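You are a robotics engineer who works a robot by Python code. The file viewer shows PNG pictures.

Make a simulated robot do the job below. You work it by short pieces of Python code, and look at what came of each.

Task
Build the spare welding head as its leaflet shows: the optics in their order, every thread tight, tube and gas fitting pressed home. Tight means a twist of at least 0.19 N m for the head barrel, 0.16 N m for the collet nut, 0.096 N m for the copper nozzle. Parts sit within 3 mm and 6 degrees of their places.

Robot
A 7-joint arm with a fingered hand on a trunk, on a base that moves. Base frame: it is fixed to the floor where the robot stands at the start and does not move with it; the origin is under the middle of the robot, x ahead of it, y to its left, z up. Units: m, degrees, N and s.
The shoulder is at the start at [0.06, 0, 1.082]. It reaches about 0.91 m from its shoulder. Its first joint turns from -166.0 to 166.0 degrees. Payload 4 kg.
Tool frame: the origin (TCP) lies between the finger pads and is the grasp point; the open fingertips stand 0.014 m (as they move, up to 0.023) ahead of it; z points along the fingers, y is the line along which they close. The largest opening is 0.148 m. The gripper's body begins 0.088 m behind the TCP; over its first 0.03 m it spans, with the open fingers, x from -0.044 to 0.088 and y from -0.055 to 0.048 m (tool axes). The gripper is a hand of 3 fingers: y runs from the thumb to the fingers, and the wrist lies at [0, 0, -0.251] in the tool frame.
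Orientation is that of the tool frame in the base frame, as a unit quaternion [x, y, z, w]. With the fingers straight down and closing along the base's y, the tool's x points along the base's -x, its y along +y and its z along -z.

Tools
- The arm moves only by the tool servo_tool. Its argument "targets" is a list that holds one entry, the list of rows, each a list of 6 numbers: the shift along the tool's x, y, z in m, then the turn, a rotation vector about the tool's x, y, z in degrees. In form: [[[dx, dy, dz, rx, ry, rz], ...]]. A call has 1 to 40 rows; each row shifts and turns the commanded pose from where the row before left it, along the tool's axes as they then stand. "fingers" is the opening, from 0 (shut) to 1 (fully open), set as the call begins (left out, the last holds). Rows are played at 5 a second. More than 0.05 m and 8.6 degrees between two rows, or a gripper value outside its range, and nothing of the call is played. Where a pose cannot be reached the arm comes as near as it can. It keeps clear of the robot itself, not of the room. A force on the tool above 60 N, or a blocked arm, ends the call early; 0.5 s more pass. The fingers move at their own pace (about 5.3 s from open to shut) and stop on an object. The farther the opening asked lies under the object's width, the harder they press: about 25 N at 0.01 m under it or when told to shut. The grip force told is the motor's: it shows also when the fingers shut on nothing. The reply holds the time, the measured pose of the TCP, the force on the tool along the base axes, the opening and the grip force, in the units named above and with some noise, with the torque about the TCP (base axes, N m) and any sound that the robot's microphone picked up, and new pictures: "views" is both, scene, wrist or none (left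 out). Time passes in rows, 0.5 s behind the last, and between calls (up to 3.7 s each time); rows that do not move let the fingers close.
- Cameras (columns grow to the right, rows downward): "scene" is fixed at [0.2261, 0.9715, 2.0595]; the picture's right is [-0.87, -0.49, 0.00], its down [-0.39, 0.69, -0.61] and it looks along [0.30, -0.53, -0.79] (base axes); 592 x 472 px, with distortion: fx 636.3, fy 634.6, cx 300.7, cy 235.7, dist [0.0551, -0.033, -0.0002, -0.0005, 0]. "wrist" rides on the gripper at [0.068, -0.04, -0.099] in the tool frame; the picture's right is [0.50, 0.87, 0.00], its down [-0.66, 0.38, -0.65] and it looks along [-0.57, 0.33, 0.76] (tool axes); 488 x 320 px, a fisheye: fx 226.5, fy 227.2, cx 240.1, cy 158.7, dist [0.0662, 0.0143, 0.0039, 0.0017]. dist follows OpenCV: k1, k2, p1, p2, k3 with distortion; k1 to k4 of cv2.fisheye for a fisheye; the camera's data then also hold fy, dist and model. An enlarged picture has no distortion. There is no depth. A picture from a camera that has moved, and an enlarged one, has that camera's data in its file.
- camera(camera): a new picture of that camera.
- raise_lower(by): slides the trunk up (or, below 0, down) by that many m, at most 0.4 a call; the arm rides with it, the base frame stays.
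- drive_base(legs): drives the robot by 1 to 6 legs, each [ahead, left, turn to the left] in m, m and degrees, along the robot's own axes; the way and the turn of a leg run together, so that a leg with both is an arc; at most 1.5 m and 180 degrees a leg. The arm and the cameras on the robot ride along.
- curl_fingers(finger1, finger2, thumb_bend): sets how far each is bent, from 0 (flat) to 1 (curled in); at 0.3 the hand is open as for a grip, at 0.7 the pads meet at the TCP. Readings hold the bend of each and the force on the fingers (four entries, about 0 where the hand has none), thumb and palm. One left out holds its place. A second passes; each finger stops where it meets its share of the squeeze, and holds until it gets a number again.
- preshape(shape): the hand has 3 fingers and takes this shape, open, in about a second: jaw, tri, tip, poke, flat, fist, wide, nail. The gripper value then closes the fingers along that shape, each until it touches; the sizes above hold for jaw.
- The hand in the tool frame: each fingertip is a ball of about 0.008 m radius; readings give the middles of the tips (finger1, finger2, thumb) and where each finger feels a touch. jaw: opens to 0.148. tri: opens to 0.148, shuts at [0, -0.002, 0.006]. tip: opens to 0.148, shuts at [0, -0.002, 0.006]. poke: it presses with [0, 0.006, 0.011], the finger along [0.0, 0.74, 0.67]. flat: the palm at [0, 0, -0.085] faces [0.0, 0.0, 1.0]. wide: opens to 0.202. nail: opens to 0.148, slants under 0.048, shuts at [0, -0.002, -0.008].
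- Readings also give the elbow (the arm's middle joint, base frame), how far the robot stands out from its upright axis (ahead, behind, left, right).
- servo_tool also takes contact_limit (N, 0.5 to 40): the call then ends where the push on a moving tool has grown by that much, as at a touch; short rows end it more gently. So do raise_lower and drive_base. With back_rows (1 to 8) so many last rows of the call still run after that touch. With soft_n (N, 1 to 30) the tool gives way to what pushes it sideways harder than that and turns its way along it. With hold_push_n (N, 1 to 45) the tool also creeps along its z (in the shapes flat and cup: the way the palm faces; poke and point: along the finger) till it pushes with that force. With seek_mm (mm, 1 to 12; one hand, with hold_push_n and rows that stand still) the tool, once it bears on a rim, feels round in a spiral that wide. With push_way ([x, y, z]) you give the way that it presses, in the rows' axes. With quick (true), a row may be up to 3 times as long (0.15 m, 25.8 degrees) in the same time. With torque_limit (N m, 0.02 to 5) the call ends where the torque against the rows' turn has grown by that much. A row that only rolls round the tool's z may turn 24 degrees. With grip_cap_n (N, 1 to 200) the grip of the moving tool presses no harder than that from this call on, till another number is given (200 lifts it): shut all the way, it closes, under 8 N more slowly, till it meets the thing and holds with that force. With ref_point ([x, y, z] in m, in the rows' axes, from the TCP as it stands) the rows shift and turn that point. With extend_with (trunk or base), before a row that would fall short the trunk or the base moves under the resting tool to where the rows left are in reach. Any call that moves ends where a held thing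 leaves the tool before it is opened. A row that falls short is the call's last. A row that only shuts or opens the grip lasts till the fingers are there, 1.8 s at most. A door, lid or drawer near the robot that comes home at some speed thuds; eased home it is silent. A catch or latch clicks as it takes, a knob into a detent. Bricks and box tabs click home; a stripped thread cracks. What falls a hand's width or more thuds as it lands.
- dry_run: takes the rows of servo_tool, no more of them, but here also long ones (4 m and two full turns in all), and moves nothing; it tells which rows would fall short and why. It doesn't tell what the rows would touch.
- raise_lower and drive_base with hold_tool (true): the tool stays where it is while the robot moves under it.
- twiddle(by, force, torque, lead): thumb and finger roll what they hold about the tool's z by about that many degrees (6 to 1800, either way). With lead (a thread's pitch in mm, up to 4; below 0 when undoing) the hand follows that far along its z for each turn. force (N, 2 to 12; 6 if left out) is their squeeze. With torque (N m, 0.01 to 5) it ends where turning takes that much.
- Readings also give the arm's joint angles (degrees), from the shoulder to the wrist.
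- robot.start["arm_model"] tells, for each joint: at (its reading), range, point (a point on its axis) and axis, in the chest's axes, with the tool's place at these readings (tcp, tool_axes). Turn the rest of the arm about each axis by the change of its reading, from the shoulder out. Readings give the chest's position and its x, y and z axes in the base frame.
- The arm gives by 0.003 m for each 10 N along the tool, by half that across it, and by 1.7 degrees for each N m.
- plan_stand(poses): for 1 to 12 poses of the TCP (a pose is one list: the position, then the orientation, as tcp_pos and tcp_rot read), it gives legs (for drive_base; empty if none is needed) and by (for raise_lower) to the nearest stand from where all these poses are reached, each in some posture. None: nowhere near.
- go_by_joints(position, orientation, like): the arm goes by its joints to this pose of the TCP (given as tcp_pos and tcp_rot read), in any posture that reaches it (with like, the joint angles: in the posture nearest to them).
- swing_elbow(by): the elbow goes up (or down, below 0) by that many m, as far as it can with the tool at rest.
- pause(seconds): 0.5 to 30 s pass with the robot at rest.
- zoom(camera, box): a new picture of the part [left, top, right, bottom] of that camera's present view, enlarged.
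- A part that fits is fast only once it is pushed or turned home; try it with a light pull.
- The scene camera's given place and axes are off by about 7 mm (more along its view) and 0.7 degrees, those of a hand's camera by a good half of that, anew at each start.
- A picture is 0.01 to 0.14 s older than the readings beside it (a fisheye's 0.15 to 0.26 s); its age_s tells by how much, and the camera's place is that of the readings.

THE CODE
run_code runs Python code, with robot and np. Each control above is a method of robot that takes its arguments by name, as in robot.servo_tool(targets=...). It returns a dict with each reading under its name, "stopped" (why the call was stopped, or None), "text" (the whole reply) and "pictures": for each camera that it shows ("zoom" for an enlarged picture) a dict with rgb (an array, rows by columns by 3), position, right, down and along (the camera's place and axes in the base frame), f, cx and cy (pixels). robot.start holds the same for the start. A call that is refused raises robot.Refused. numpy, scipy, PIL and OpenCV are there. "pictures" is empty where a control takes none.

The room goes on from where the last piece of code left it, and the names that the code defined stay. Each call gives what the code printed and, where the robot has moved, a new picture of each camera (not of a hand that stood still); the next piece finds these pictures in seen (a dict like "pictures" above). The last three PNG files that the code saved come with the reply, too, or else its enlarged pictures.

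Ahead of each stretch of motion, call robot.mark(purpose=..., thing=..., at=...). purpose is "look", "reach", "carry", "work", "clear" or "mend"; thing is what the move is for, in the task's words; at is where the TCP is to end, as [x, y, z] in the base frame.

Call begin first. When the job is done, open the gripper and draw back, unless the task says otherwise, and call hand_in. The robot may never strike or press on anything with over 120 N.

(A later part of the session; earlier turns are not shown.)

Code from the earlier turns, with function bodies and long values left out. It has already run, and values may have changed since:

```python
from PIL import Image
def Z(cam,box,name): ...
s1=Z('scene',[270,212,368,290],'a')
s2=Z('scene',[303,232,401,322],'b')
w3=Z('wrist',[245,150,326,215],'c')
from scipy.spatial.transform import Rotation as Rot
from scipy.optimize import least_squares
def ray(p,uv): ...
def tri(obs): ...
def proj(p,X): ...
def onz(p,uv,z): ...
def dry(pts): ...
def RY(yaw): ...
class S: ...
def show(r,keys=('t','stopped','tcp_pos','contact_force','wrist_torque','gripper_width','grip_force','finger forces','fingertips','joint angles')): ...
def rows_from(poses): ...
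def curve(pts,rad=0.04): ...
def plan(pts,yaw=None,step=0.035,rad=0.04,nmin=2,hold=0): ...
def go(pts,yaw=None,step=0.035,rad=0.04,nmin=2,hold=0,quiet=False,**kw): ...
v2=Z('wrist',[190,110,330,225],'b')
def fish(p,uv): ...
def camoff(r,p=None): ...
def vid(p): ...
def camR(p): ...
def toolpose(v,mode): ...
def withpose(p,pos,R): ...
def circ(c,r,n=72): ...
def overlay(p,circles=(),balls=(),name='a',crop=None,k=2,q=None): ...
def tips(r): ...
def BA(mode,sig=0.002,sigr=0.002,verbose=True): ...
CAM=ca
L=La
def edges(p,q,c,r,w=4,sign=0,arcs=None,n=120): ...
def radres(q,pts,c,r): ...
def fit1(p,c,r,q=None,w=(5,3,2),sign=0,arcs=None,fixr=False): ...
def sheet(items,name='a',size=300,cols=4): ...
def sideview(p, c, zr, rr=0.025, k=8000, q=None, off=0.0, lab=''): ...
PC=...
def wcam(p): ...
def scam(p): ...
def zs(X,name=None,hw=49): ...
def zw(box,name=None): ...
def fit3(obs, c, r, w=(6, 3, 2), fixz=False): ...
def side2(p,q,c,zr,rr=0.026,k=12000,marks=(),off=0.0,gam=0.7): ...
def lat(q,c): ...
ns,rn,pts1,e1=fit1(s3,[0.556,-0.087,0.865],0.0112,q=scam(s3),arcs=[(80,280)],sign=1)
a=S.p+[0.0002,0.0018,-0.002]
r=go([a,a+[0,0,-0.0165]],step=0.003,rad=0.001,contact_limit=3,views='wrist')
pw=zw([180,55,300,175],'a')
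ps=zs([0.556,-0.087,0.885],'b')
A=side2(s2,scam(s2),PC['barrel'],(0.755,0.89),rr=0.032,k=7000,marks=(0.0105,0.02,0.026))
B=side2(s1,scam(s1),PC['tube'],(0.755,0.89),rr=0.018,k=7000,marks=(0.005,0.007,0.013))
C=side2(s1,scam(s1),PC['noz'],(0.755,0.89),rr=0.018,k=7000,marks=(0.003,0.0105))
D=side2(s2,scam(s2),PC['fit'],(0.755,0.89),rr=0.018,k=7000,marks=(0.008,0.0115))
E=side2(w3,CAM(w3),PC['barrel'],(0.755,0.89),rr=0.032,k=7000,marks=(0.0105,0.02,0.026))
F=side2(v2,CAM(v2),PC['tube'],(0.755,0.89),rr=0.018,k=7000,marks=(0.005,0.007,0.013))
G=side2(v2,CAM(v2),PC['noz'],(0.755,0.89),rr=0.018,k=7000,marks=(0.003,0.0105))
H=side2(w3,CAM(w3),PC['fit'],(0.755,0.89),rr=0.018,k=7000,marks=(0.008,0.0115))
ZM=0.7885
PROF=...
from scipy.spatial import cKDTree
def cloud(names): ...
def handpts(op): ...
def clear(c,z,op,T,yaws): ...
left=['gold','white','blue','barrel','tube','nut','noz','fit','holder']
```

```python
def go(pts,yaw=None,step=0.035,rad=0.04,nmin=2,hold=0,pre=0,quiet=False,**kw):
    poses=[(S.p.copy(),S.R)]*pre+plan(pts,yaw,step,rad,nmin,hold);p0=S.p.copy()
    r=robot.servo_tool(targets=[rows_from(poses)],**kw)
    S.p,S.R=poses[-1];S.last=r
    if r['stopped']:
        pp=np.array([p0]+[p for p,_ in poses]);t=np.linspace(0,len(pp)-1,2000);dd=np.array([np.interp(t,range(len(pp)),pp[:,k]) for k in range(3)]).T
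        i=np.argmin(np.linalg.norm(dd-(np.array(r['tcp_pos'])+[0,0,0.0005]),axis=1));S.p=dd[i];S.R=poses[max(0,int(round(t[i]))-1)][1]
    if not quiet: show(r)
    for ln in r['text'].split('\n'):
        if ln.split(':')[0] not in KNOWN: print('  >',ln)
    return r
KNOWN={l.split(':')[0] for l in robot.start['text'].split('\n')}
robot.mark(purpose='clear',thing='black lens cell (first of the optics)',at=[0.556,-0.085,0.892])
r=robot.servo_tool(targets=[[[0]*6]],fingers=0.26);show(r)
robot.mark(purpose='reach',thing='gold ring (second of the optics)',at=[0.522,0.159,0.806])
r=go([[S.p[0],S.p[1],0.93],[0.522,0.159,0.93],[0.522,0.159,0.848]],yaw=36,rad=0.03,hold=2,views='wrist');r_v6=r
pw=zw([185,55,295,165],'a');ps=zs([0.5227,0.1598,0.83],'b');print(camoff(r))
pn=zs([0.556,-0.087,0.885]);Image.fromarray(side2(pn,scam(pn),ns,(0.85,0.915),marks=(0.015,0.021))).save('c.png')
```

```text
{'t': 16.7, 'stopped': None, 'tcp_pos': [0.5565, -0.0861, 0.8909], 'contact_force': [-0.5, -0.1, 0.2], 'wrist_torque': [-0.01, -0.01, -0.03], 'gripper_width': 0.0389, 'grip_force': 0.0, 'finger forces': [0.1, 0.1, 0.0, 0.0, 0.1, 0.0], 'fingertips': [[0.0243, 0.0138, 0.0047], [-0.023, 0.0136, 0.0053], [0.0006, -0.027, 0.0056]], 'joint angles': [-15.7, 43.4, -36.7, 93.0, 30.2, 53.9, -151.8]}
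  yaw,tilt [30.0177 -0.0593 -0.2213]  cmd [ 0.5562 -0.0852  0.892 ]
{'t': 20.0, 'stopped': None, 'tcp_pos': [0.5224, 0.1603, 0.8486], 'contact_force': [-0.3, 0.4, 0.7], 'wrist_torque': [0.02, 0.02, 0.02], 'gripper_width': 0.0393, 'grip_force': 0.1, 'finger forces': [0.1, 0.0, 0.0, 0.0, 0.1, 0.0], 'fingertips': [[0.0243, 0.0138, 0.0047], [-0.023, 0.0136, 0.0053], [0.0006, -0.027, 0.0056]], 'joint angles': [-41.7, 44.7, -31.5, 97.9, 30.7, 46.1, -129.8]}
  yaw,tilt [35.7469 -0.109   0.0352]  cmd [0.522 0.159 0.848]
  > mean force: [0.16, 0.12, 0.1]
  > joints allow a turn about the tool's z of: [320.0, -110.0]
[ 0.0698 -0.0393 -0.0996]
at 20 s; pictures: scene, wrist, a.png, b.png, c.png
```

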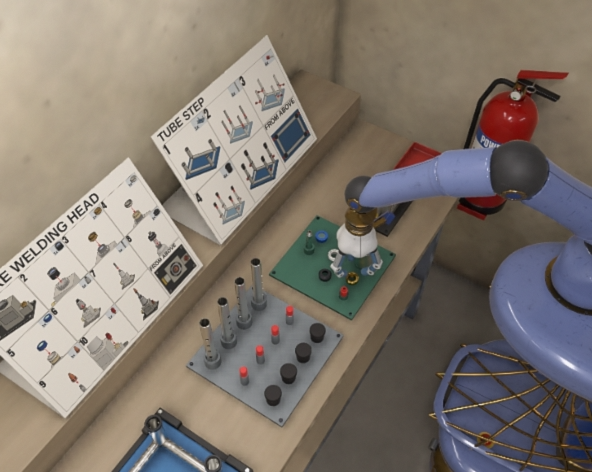

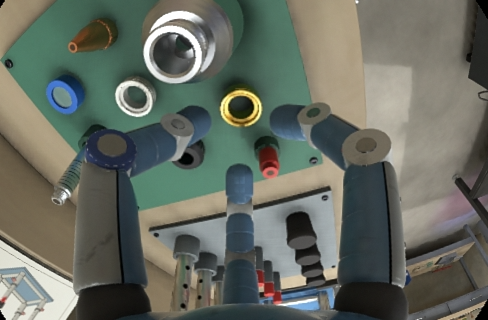

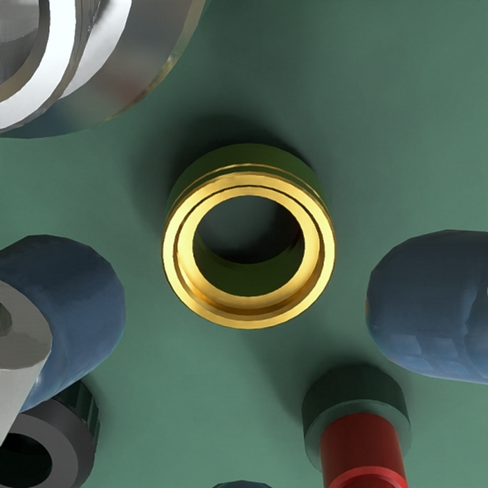

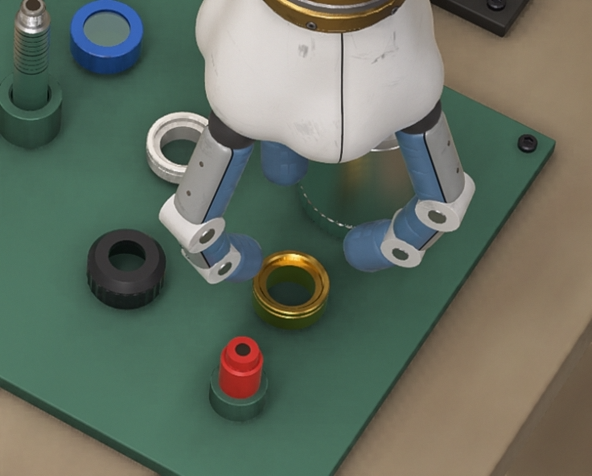

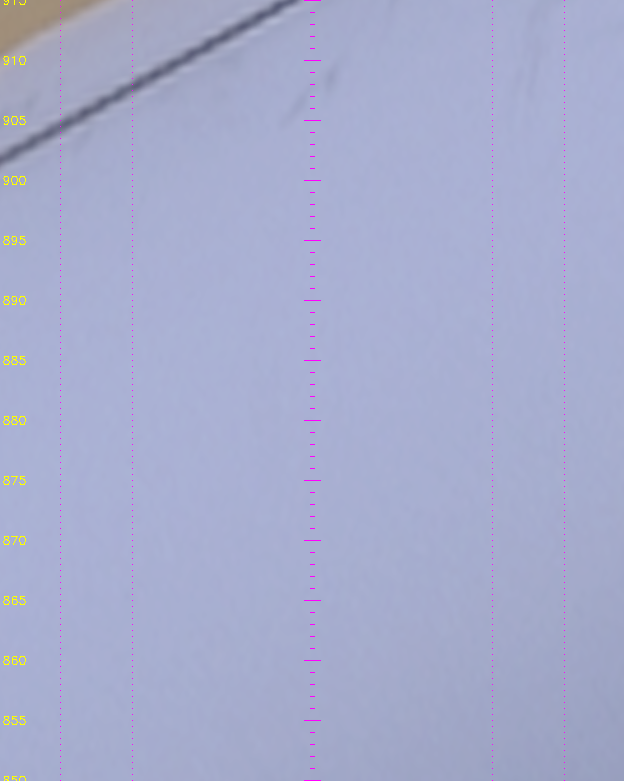

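```python
def fproj(q,X):
    d=np.asarray(X)-q['position'];v=np.array([d@q['right'],d@q['down'],d@q['along']]);rr=np.hypot(v[0],v[1]);th=np.arctan2(rr,v[2]);k=q['dist']
    td=th*(1+k[0]*th**2+k[1]*th**4+k[2]*th**6+k[3]*th**8);return np.array([q['cx']+q['f']*td*v[0]/rr,q['cy']+q['fy']*td*v[1]/rr])
FE={'gold':([0.5227,0.1598,0.8018],0.015,-1,[(80,280)]),'white':([0.5915,0.1186,0.7995],0.015,-1,[(80,280)]),'blue':([0.6453,0.0846,0.8026],0.015,0,[(80,280)]),
'fit':([0.5205,0.2102,0.8218],0.0029,1,None),'tube':([0.6545,0.1339,0.8666],0.00285,1,None),'nut':([0.5843,0.1822,0.8039],0.0073,1,None),'port':([0.5527,-0.1451,0.8298],0.011,0,[(80,280)])}
def locate(names,T,w=(10,5,2)):
    full=wcam(robot.camera(camera='wrist')['pictures']['wrist']);T=np.array(T,float);A=np.zeros((3,3));b=np.zeros(3);items=[];rs=[]
    for k in names:
        c,rr,sg,ar=FE[k];u=fproj(full,np.array(c)-T);x0=int(np.clip(u[0]-45,0,398));y0=int(np.clip(u[1]-45,0,230))
        p=zw([x0,y0,x0+90,y0+90]);q=wcam(p)
        cc,rf,pts,e=fit1(p,np.array(c)-T,rr,q=q,w=w,sign=sg,arcs=ar);print(' ',k,'TCP',np.array(c)-cc,'r',round(rf*1000,2),len(pts),round(e,2));items.append((p,q,cc,rf,pts,k))
        d=cc-q['position'];d/=np.linalg.norm(d);M=np.eye(3)-np.outer(d,d);A+=M;b+=M@(np.array(c)-q['position']);rs.append((M,np.array(c)-q['position']))
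    T=np.linalg.solve(A,b);print('TCP',T,'res mm',[round(1000*float(np.linalg.norm(M@(x-T))),2) for M,x in rs],' true-cmd',T-S.p);sheet(items,'a',240,5);return T
T=locate(['gold','white','blue','fit'],S.p+[0.0005,0.0007,-0.002])
```

```text
gold TCP [0.5237 0.1593 0.846 ] r 14.76 67 0.0
  white TCP [0.5241 0.1604 0.846 ] r 15.02 67 0.01
  blue TCP [0.5241 0.16   0.846 ] r 14.82 67 0.18
  fit TCP [0.524  0.1602 0.846 ] r 2.98 120 0.0
TCP [0.5239 0.16   0.846 ] res mm [0.63, 0.39, 0.13, 0.15]  true-cmd [ 0.0019  0.001  -0.002 ]
at 20 s; pictures: a.png
```

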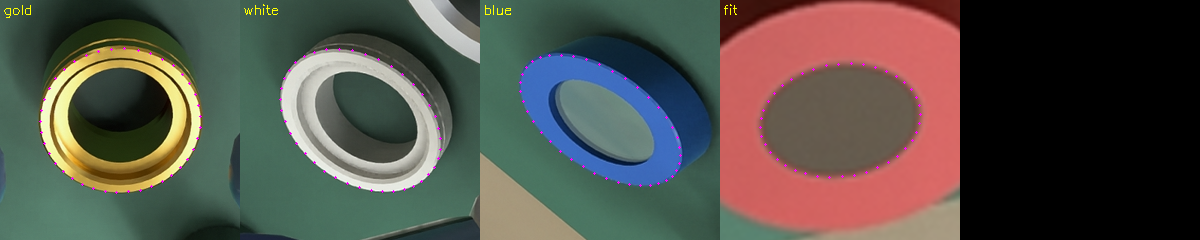

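```python
r=go([S.p+[-0.0007,0.0002,-0.0428]],step=0.008,contact_limit=4)
if not r['stopped']:
    r=robot.servo_tool(targets=[[[0]*6]*2],fingers=0.1,grip_cap_n=10);show(r)
pw=zw([185,95,295,205],'a');ps=zs([0.5227,0.1598,0.81],'b')
print(fit3([(pw,wcam(pw),0,0.0148,-1,[(75,285)])],[-0.0005,0,-0.0015],0,w=(12,5,2)))
```

```text
{'t': 22.3, 'stopped': None, 'tcp_pos': [0.5219, 0.1597, 0.8056], 'contact_force': [0.7, 0.5, 0.5], 'wrist_torque': [0.01, 0.0, -0.02], 'gripper_width': 0.0393, 'grip_force': 0.0, 'finger forces': [0.0, 0.0, 0.1, 0.0, 0.0, 0.0], 'fingertips': [[0.0243, 0.0138, 0.0047], [-0.023, 0.0136, 0.0053], [0.0006, -0.027, 0.0056]], 'joint angles': [-39.3, 49.0, -27.9, 98.1, 32.6, 41.1, -131.3]}
  yaw,tilt [35.7469 -0.109   0.0352]  cmd [0.5213 0.1592 0.8052]
  > joints allow a turn about the tool's z of: [320.0, -110.0]
{'t': 23.6, 'stopped': None, 'tcp_pos': [0.5218, 0.1597, 0.8056], 'contact_force': [0.1, 0.5, 0.1], 'wrist_torque': [-0.02, -0.03, 0.04], 'gripper_width': 0.0262, 'grip_force': 9.6, 'finger forces': [8.6, 8.5, 0.0, 0.0, 8.5, 0.0], 'fingertips': [[0.0182, 0.0104, 0.0049], [-0.0169, 0.009, 0.0047], [0.0, -0.0191, 0.0049]], 'joint angles': [-39.3, 49.0, -27.9, 98.1, 32.6, 41.1, -131.3]}
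  yaw,tilt [35.7469 -0.109   0.0352]  cmd [0.5213 0.1592 0.8052]
(array([-0.0008,  0.0012, -0.001 ]), [63], 0.01)
at 24 s; pictures: scene, wrist, a.png, b.png
```

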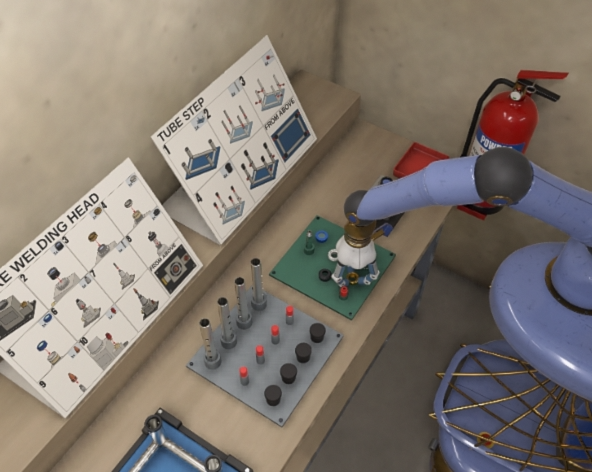

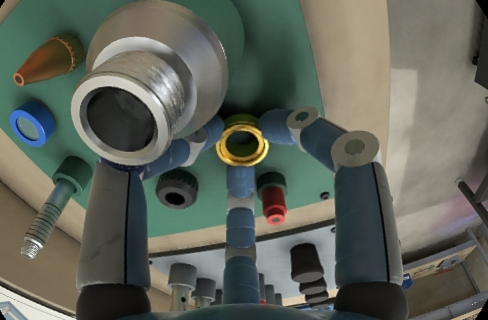

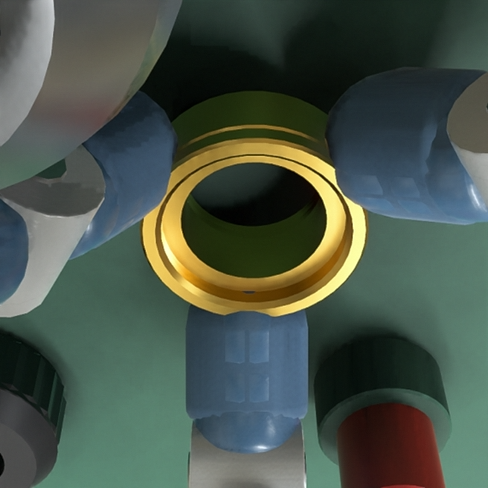

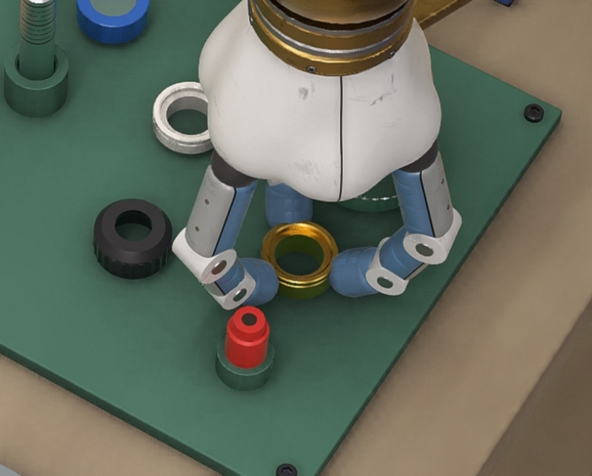

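```python
robot.mark(purpose='carry',thing='gold ring (second of the optics)',at=[0.556,-0.086,0.902])
r=go([[S.p[0],S.p[1],0.935],[0.5558,-0.086,0.935],[0.5558,-0.086,0.911]],yaw=28,rad=0.035,hold=3,views='wrist')
pw=zw([180,55,300,175]);ps=zs([0.556,-0.087,0.895],'c');qw=wcam(pw);qs=scam(ps)
gw,*e=fit3([(pw,qw,0,0.0148,-1,[(75,285)])],[-0.0008,0.001,-0.001],0,w=(8,4,2));print(gw,e)
overlay(pw,[(gw,0.015),(gw-[0,0,0.0195],0.015)],[],'a',q=qw)
Image.fromarray(np.hstack([side2(ps,qs,ns,(0.86,0.925),marks=(0.015,0.021))[:770],side2(pw,qw,gw,(-0.06,0.005),marks=(0.015,0.021))[:770]])).save('b.png')
```

```text
{'t': 27.2, 'stopped': None, 'tcp_pos': [0.556, -0.0855, 0.9108], 'contact_force': [0.4, 0.8, -0.1], 'wrist_torque': [0.04, -0.01, -0.01], 'gripper_width': 0.0262, 'grip_force': 10.1, 'finger forces': [8.6, 9.1, 0.1, 0.1, 8.7, 0.0], 'fingertips': [[0.0182, 0.0104, 0.0049], [-0.0169, 0.009, 0.0047], [-0.0011, -0.019, 0.0059]], 'joint angles': [-16.4, 41.8, -38.0, 92.3, 29.4, 56.4, -149.3]}
  yaw,tilt [28.1281  0.1112 -0.0278]  cmd [ 0.5558 -0.086   0.911 ]
  > mean force: [-0.02, -0.06, -0.32]
  > touch: [[0.0139, 0.0068, 0.0052], [-0.0124, 0.0082, 0.005], [-0.0003, -0.014, 0.0051]]
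  > joints allow a turn about the tool's z of: [340.0, -80.0]
[-0.0005  0.0013 -0.0014] [[54], 0.27]
at 27 s; pictures: scene, wrist, c.png, a.png, b.png
```

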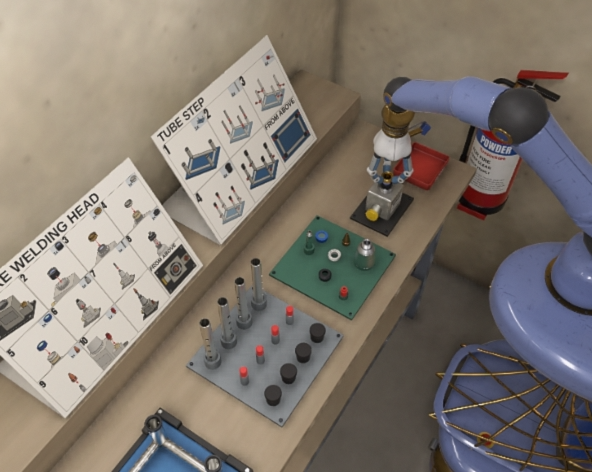

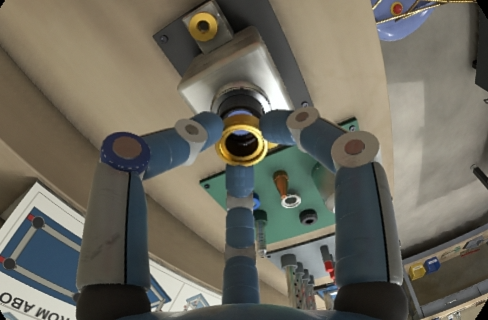

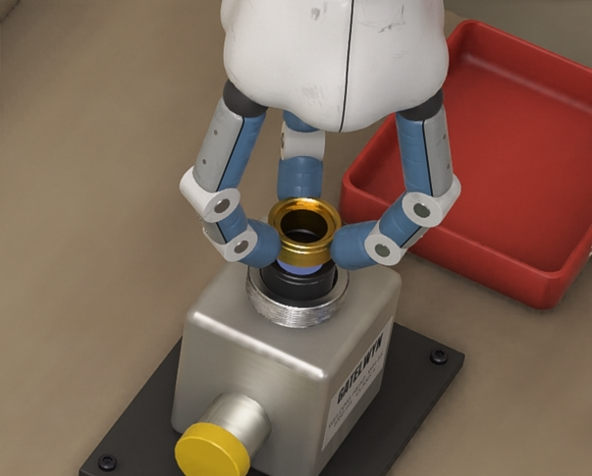

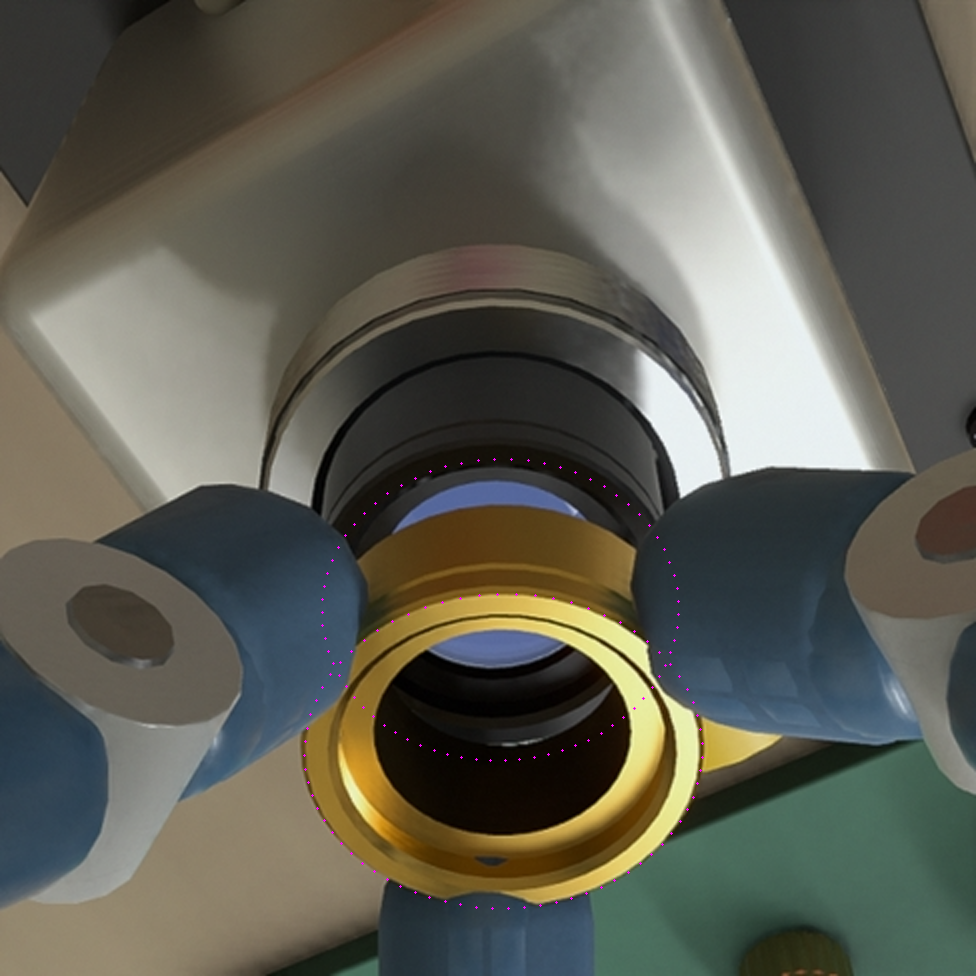

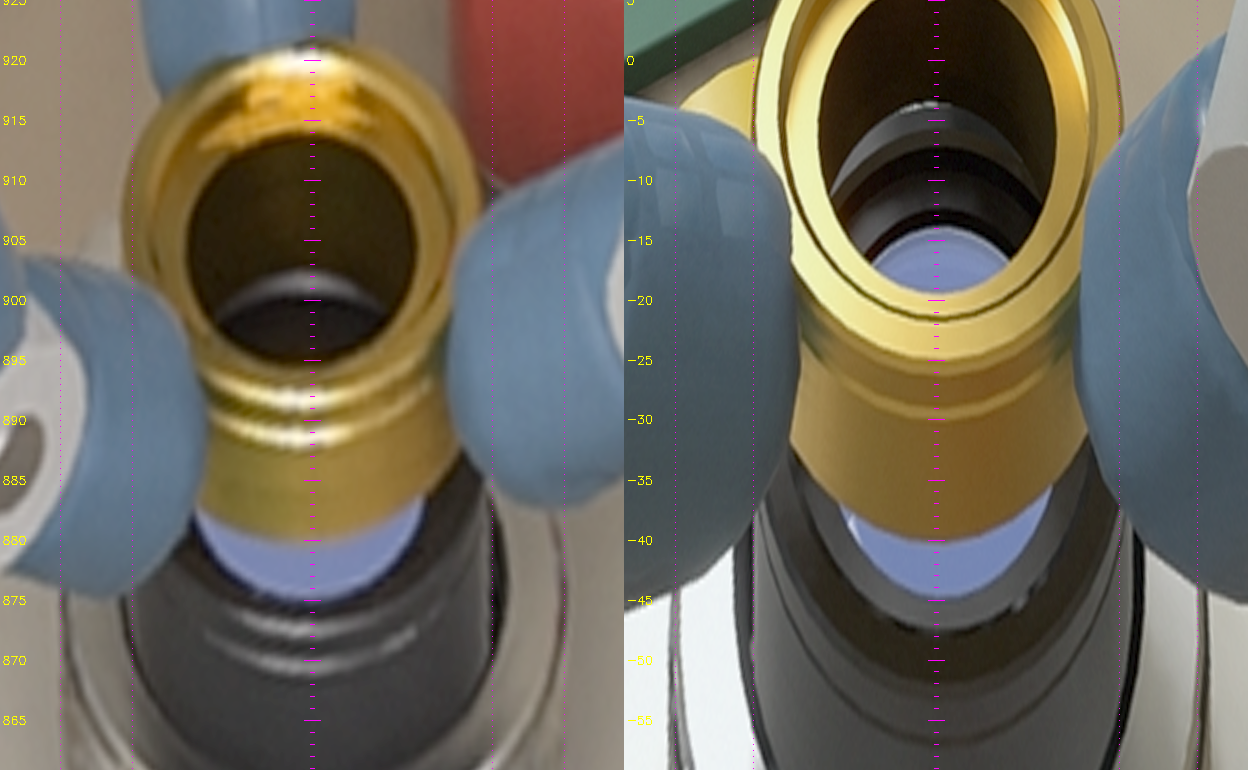

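```python
def look(c,zc,marks=(0.015,0.021),box=[180,55,300,175],zw_=(-0.06,0.005)):
    global pw,ps,qw,qs
    pw=zw(box,'a');ps=zs([0.556,-0.087,zc],'c');qw=wcam(pw);qs=scam(ps)
    Image.fromarray(np.hstack([side2(ps,qs,ns,(zc-0.035,zc+0.03),marks=marks)[:770],side2(pw,qw,c,zw_,marks=marks)[:770]])).save('b.png')
a=S.p+[-0.0003,-0.0013,-0.002]
r=go([a,a+[0,0,-0.008]],step=0.002,rad=0.001,contact_limit=2.5,views='wrist')
look(gw,0.89)
```

```text
{'t': 29.2, 'stopped': "stopped in row 7: the force on the tool changed by as much as was asked; the commanded pose now lies on the row's line, as far along as the tool got", 'tcp_pos': [0.5571, -0.087, 0.9014], 'contact_force': [-0.2, 0.9, 0.1], 'wrist_torque': [0.01, -0.02, -0.01], 'gripper_width': 0.0262, 'grip_force': 10.1, 'finger forces': [8.7, 9.3, 0.0, 0.0, 8.8, 0.1], 'fingertips': [[0.0182, 0.0104, 0.0049], [-0.0169, 0.009, 0.0047], [-0.0011, -0.019, 0.0059]], 'joint angles': [-15.9, 42.3, -37.3, 92.7, 29.7, 55.3, -149.6]}
  yaw,tilt [28.1281  0.1112 -0.0278]  cmd [ 0.5555 -0.0873  0.9019]
  > touch: [[0.0135, 0.0068, 0.005], [-0.0119, 0.0074, 0.0049], [0.0001, -0.014, 0.0048]]
  > joints allow a turn about the tool's z of: [340.0, -90.0]
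  > stopped in row 7: the force on the tool changed by as much as was asked; the commanded pose now lies on the row's line, as far along as the tool got
at 29 s; pictures: scene, wrist, a.png, c.png, b.png
```

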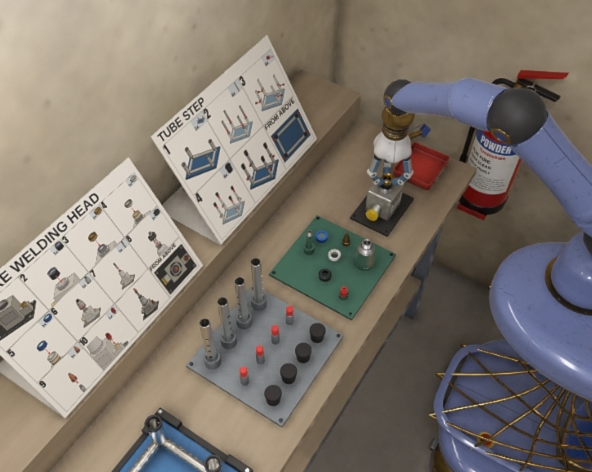

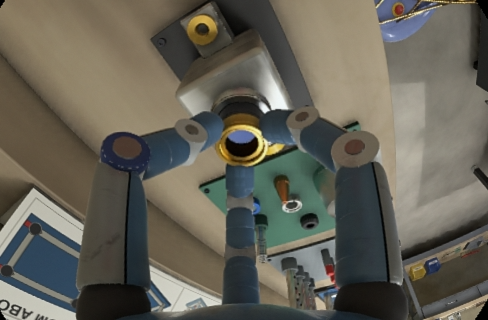

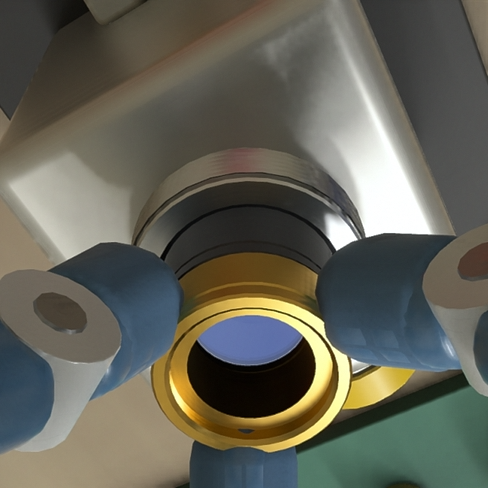

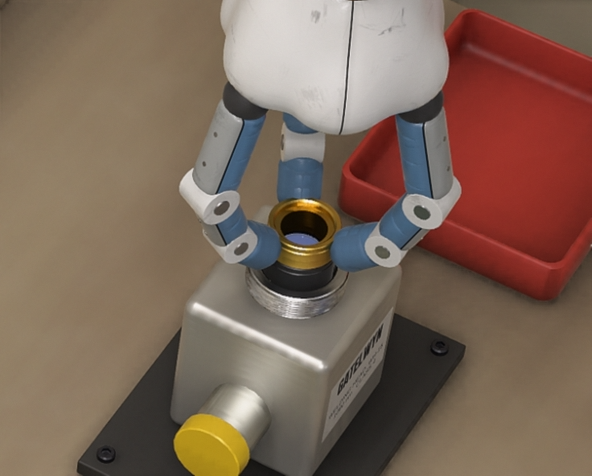

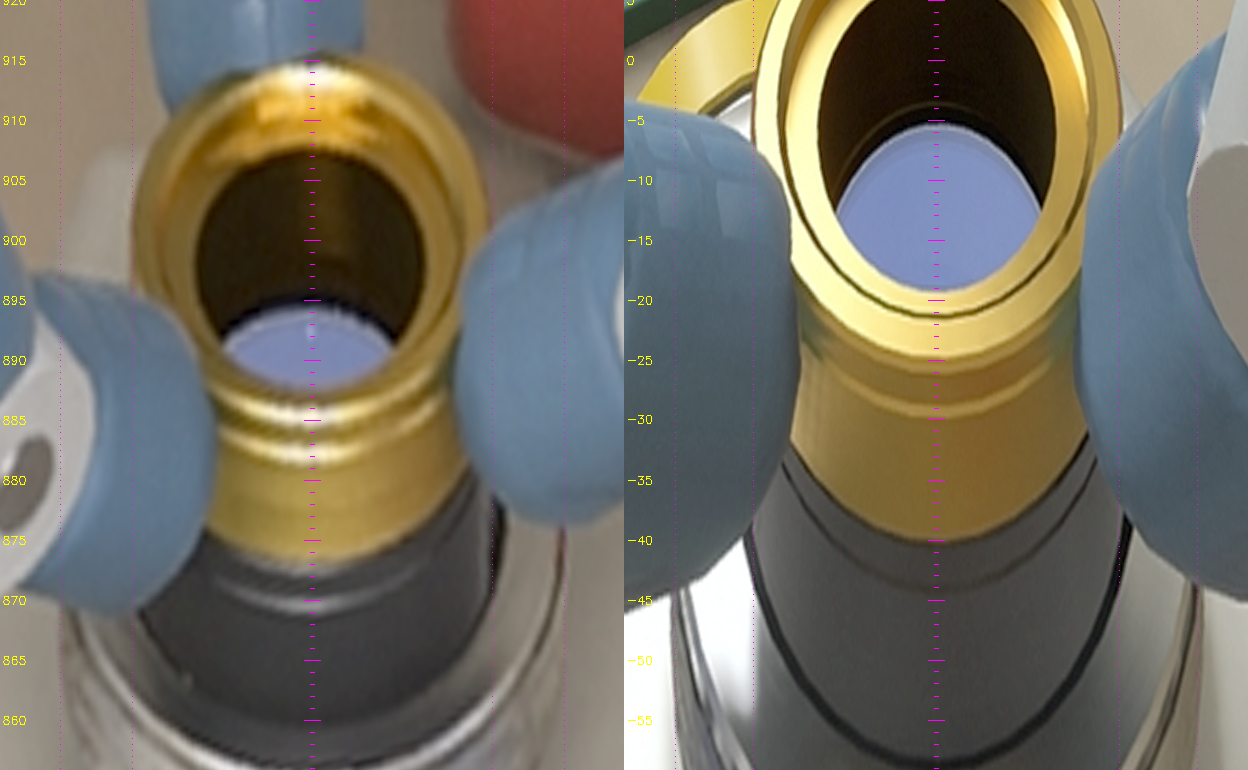

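```python
KNOWN|={'touch',"joints allow a turn about the tool's z of"}
robot.mark(purpose='clear',thing='gold ring (second of the optics)',at=list(map(float,S.p)))
r=robot.servo_tool(targets=[[[0]*6]],fingers=0.255)
robot.mark(purpose='reach',thing='white ring (third of the optics)',at=[0.590,0.118,0.804])
r=go([[S.p[0],S.p[1],0.935],[0.5903,0.1178,0.935],[0.5903,0.1178,0.85]],yaw=17,rad=0.03,hold=2,views='wrist')
T=locate(['white','nut','fit'],S.p+[0.0019,0.0005,-0.002]);ps=zs([0.5915,0.1186,0.83],'b')
```

```text
{'t': 33.3, 'stopped': None, 'tcp_pos': [0.5907, 0.1194, 0.8521], 'contact_force': [0.3, -0.9, 0.2], 'wrist_torque': [-0.01, -0.01, 0.0], 'gripper_width': 0.0377, 'grip_force': 0.1, 'finger forces': [0.0, 0.0, 0.0, 0.0, 0.0, 0.0], 'fingertips': [[0.0233, 0.013, 0.0057], [-0.0227, 0.0131, 0.0059], [0.0, -0.0258, 0.0058]], 'joint angles': [-34.3, 52.8, -34.8, 82.6, 33.7, 55.4, -116.2]}
  yaw,tilt [16.7952  0.2268 -0.0335]  cmd [0.5903 0.1178 0.85  ]
  > mean force: [0.29, -0.01, 0.28]
  white TCP [0.5934 0.1205 0.848 ] r 14.77 67 0.01
  nut TCP [0.5918 0.1184 0.848 ] r 8.76 36 0.24
  fit TCP [0.5734 0.1236 0.848 ] r 22.7 22 0.33
TCP [0.582  0.1077 0.8656] res mm [7.21, 5.64, 9.09]  true-cmd [-0.0083 -0.0101  0.0156]
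at 33 s; pictures: scene, wrist, a.png, b.png
```

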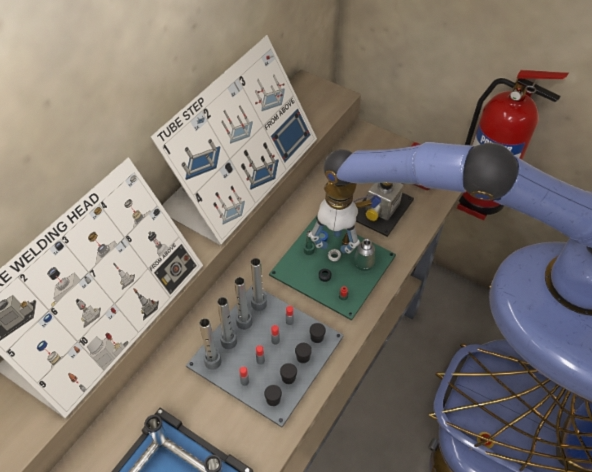

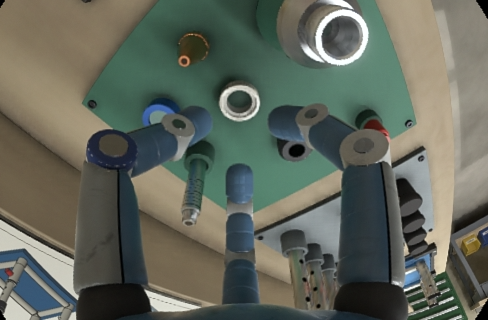

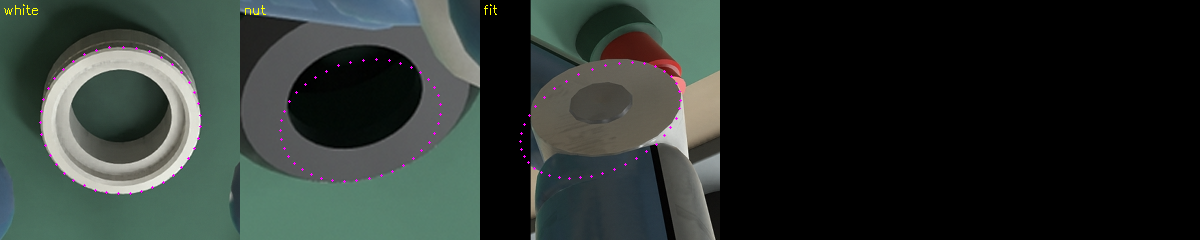

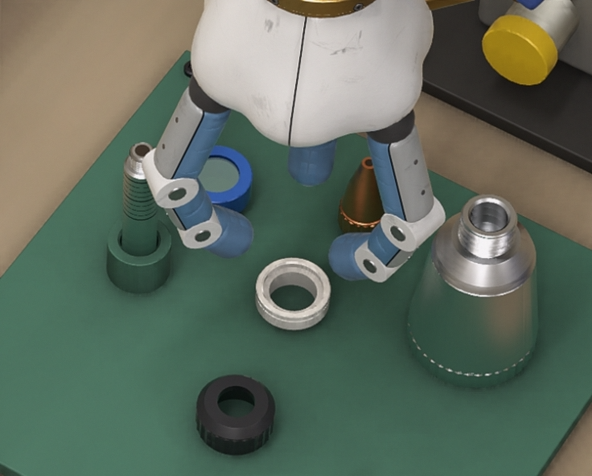

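```python
def pnp(d):
    q=wcam(robot.camera(camera='wrist')['pictures']['wrist'])
    s=least_squares(lambda T:np.concatenate([fproj(q,L[k]-T)-uv for k,uv in d.items()]),S.p,x_scale=0.001);print('pnp',s.x,np.round(s.fun,1));return s.x
T=pnp({'A':(92,103.5),'C':(409.5,123.5),'noz':(184.5,60.5),'tube':(190,222),'nut':(296.5,150.5)})
FE['noz']=([0.5848,0.0669,0.8287],0.0016,1,None)
T=locate(['white','nut','noz','tube'],T,w=(7,4,2))
```

```text
pnp [0.5927 0.1192 0.8515] [ 0.   0.3 -0.9 -0.2  0.5 -0.2 -0.6  0.7  0.7 -0.4]
  white TCP [0.5922 0.1192 0.8515] r 15.12 67 0.04
  nut TCP [0.5922 0.1189 0.8515] r 7.43 120 0.01
  noz TCP [0.592  0.1192 0.8515] r 1.89 120 0.0
  tube TCP [0.5918 0.119  0.8515] r 3.0 120 0.0
TCP [0.5922 0.1192 0.8511] res mm [0.08, 0.08, 0.12, 0.06]  true-cmd [0.0019 0.0014 0.0011]
at 33 s; pictures: a.png
```

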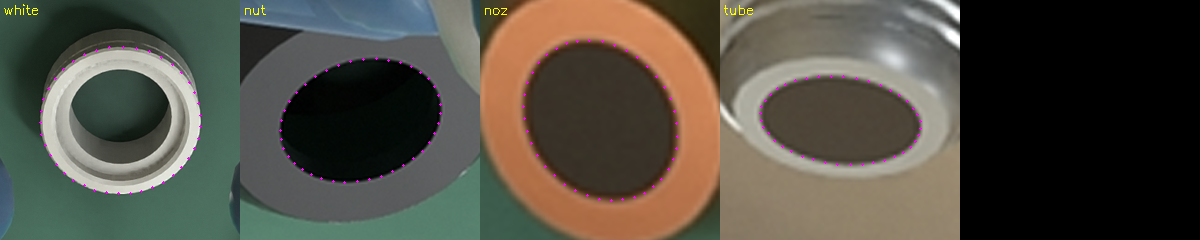

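```python
a=S.p+[-0.0002,-0.0009,-0.008]
r=go([a,a+[0,0,-0.0406]],step=0.008,rad=0.003,contact_limit=3.5)
T=locate(['nut'],[0.592,0.1183,0.8025],w=(12,5,2)) if False else None
pw=zw([185,95,295,205],'a');ps=zs([0.5915,0.1186,0.81],'b')
print(fit3([(pw,wcam(pw),0,0.015,-1,[(75,150),(210,285)])],[-0.0005,0.0003,-0.003],0,w=(12,5,2)))
```

```text
{'t': 36.4, 'stopped': "stopped in row 9: the force on the tool changed by as much as was asked; the commanded pose now lies on the row's line, as far along as the tool got", 'tcp_pos': [0.5897, 0.1166, 0.8032], 'contact_force': [0.5, 0.0, 0.5], 'wrist_torque': [0.02, -0.01, 0.05], 'gripper_width': 0.0388, 'grip_force': 0.0, 'finger forces': [0.1, 1.3, 0.1, 0.1, 0.1, 0.0], 'fingertips': [[0.0233, 0.013, 0.0057], [-0.0227, 0.0131, 0.0059], [-0.0011, -0.0267, 0.006]], 'joint angles': [-33.1, 57.7, -32.9, 82.6, 36.5, 50.8, -118.0]}
  yaw,tilt [16.795   0.1301  0.0967]  cmd [0.5901 0.1169 0.8037]
  > stopped in row 9: the force on the tool changed by as much as was asked; the commanded pose now lies on the row's line, as far along as the tool got
(array([-0.0009, -0.0002, -0.0018]), [52], 0.02)
at 36 s; pictures: scene, wrist, a.png, b.png
```

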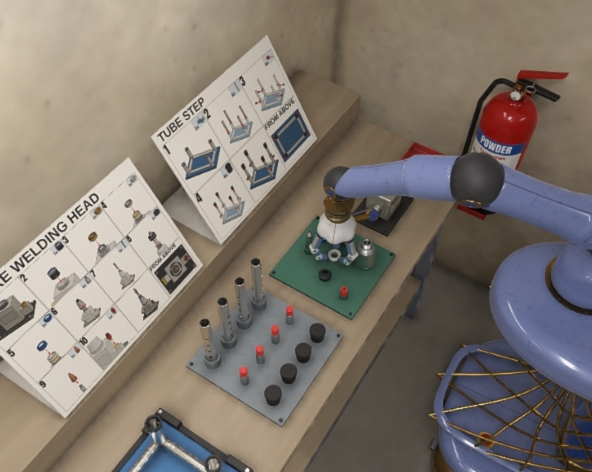

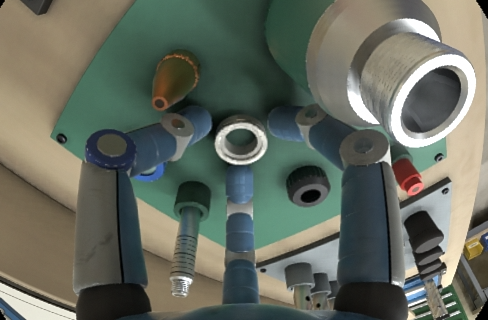

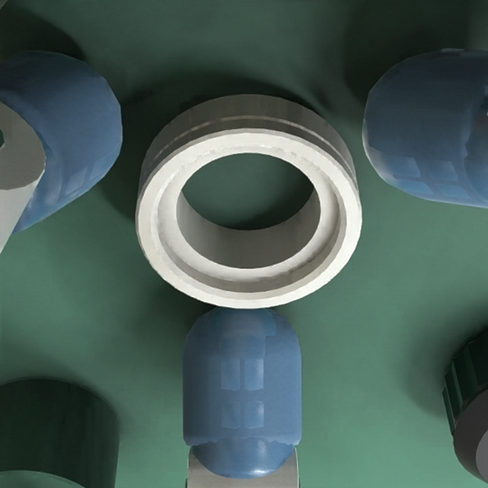

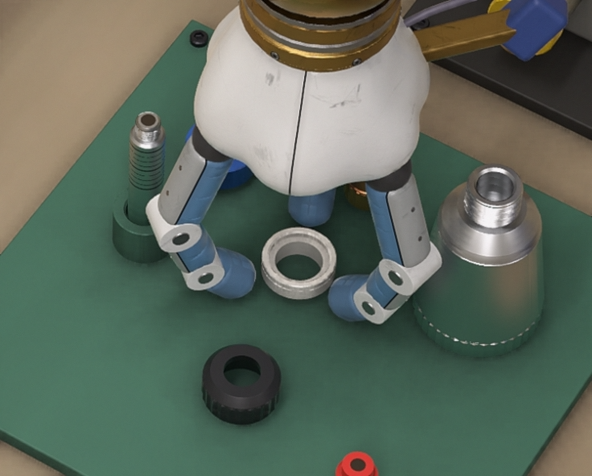

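```python
r=robot.servo_tool(targets=[[[0]*6]*2],fingers=0.1,grip_cap_n=10);show(r)
pw=zw([185,95,295,205],'a');gw,*e=fit3([(pw,wcam(pw),0,0.015,-1,[(75,150),(210,285)])],[-0.0005,0.0003,-0.002],0,w=(12,5,2));print(gw,e)
assert 0.024<r['gripper_width']<0.03
robot.mark(purpose='carry',thing='white ring (third of the optics)',at=[0.556,-0.087,0.912])
r=go([[S.p[0],S.p[1],0.942],[0.5555,-0.0868,0.942],[0.5555,-0.0868,0.920]],yaw=24,rad=0.035,hold=3,views='wrist')
pw=zw([180,55,300,175]);gw,*e=fit3([(pw,wcam(pw),0,0.015,-1,[(75,150),(210,285)])],gw,0,w=(8,4,2));print(gw,e)
look(gw,0.905)
```

```text
{'t': 37.4, 'stopped': None, 'tcp_pos': [0.5897, 0.1165, 0.8027], 'contact_force': [1.1, -0.3, 0.4], 'wrist_torque': [0.04, 0.0, -0.01], 'gripper_width': 0.0285, 'grip_force': 9.7, 'finger forces': [8.1, 8.3, 0.0, 0.0, 7.6, 0.0], 'fingertips': [[0.0173, 0.0102, 0.0054], [-0.0176, 0.0099, 0.0048], [0.0007, -0.02, 0.0052]], 'joint angles': [-33.1, 57.8, -32.9, 82.5, 36.5, 50.8, -118.0]}
  yaw,tilt [16.7952  0.2268 -0.0335]  cmd [0.5901 0.1169 0.8037]
[-0.0005 -0.0011 -0.0011] [[47], 0.02]
{'t': 40.8, 'stopped': None, 'tcp_pos': [0.555, -0.088, 0.9202], 'contact_force': [0.7, 0.2, -0.4], 'wrist_torque': [0.02, 0.01, 0.0], 'gripper_width': 0.0288, 'grip_force': 10.2, 'finger forces': [8.2, 7.9, 0.0, 0.0, 7.8, 0.1], 'fingertips': [[0.0178, 0.0094, 0.0044], [-0.0176, 0.0099, 0.0048], [0.0001, -0.0212, 0.0054]], 'joint angles': [-16.4, 40.7, -38.0, 92.2, 28.2, 57.0, -144.6]}
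  yaw,tilt [24.1256  0.0163 -0.4722]  cmd [ 0.5555 -0.0868  0.92  ]
  > mean force: [0.13, -0.01, -0.25]
[ 0.0002 -0.0002 -0.0022] [[48], 0.24]
at 41 s; pictures: scene, wrist, a.png, c.png, b.png
```

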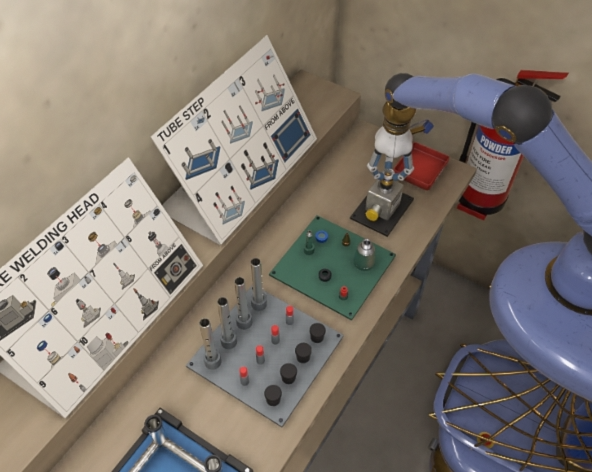

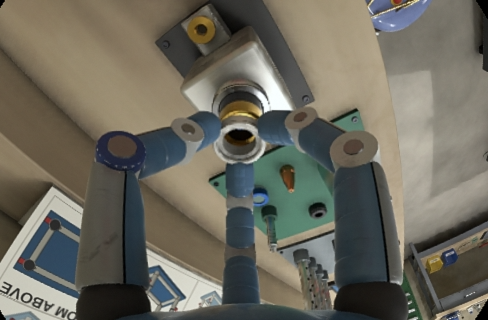

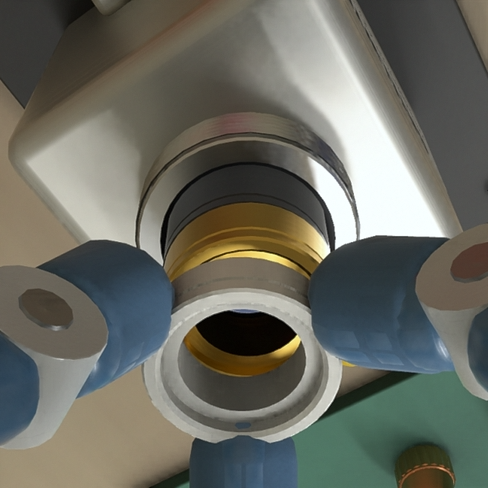

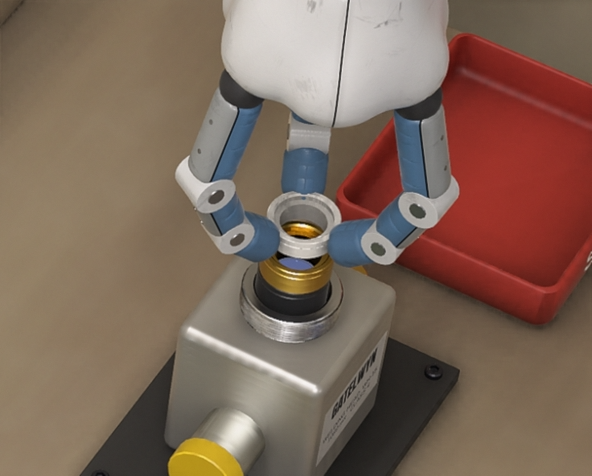

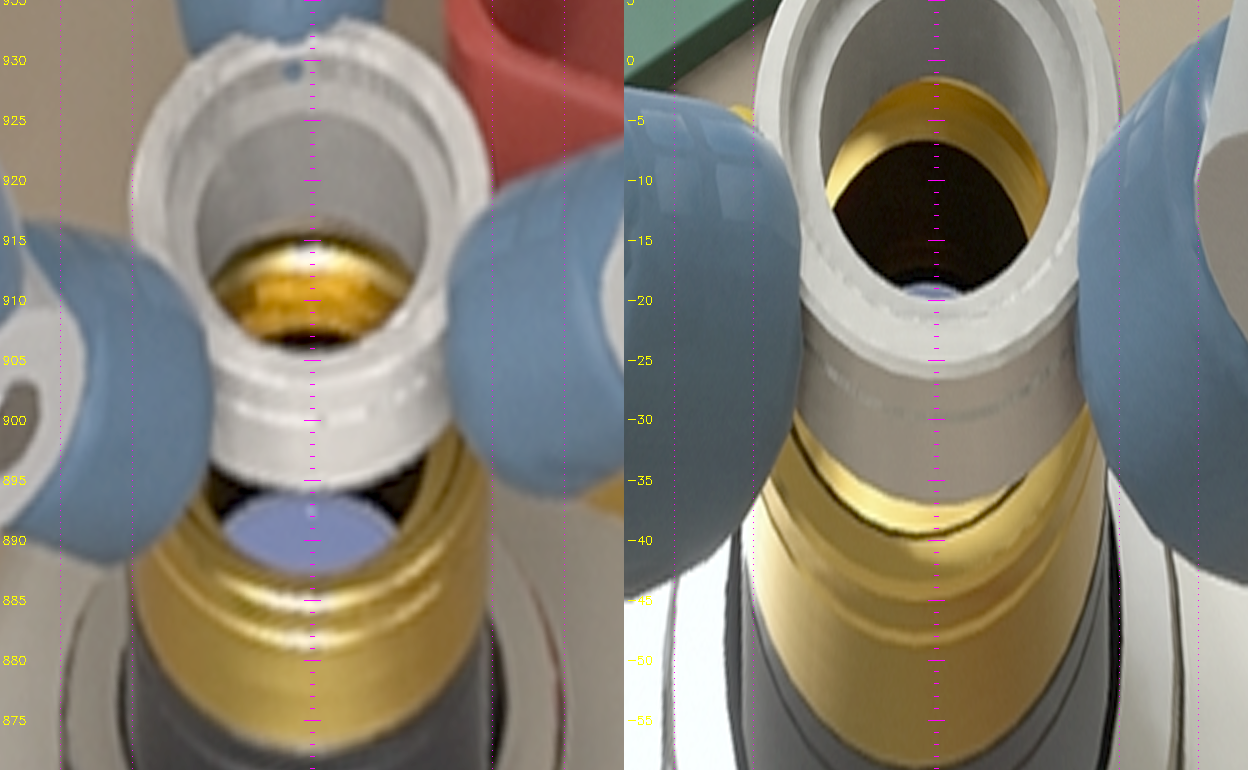

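```python
def corr(ds,dw): 
    d=np.linalg.solve(np.array([lat(qs,ns),lat(qw,[0,0])]),np.array([ds,dw])/1000);print('corr',d);return d
d=corr(-0.1,-1.15);a=S.p+[d[0],d[1],-0.002]
r=go([a,a+[0,0,-0.0085]],step=0.002,rad=0.001,contact_limit=2.5,views='wrist')
look(gw,0.9)
```

```text
corr [-0.0004  0.0015]
{'t': 42.9, 'stopped': "stopped in row 8: the force on the tool changed by as much as was asked; the commanded pose now lies on the row's line, as far along as the tool got", 'tcp_pos': [0.5549, -0.0853, 0.9124], 'contact_force': [-0.6, -0.2, 2.2], 'wrist_torque': [0.02, -0.02, -0.02], 'gripper_width': 0.0288, 'grip_force': 9.8, 'finger forces': [8.2, 8.3, 0.1, 0.1, 8.5, 0.0], 'fingertips': [[0.0178, 0.0094, 0.0044], [-0.018, 0.0092, 0.0051], [0.0001, -0.0212, 0.0054]], 'joint angles': [-16.2, 41.3, -37.3, 92.6, 28.4, 56.0, -144.5]}
  yaw,tilt [24.1256  0.0163 -0.4722]  cmd [ 0.5551 -0.0853  0.9129]
  > stopped in row 8: the force on the tool changed by as much as was asked; the commanded pose now lies on the row's line, as far along as the tool got
at 43 s; pictures: scene, wrist, a.png, c.png, b.png
```

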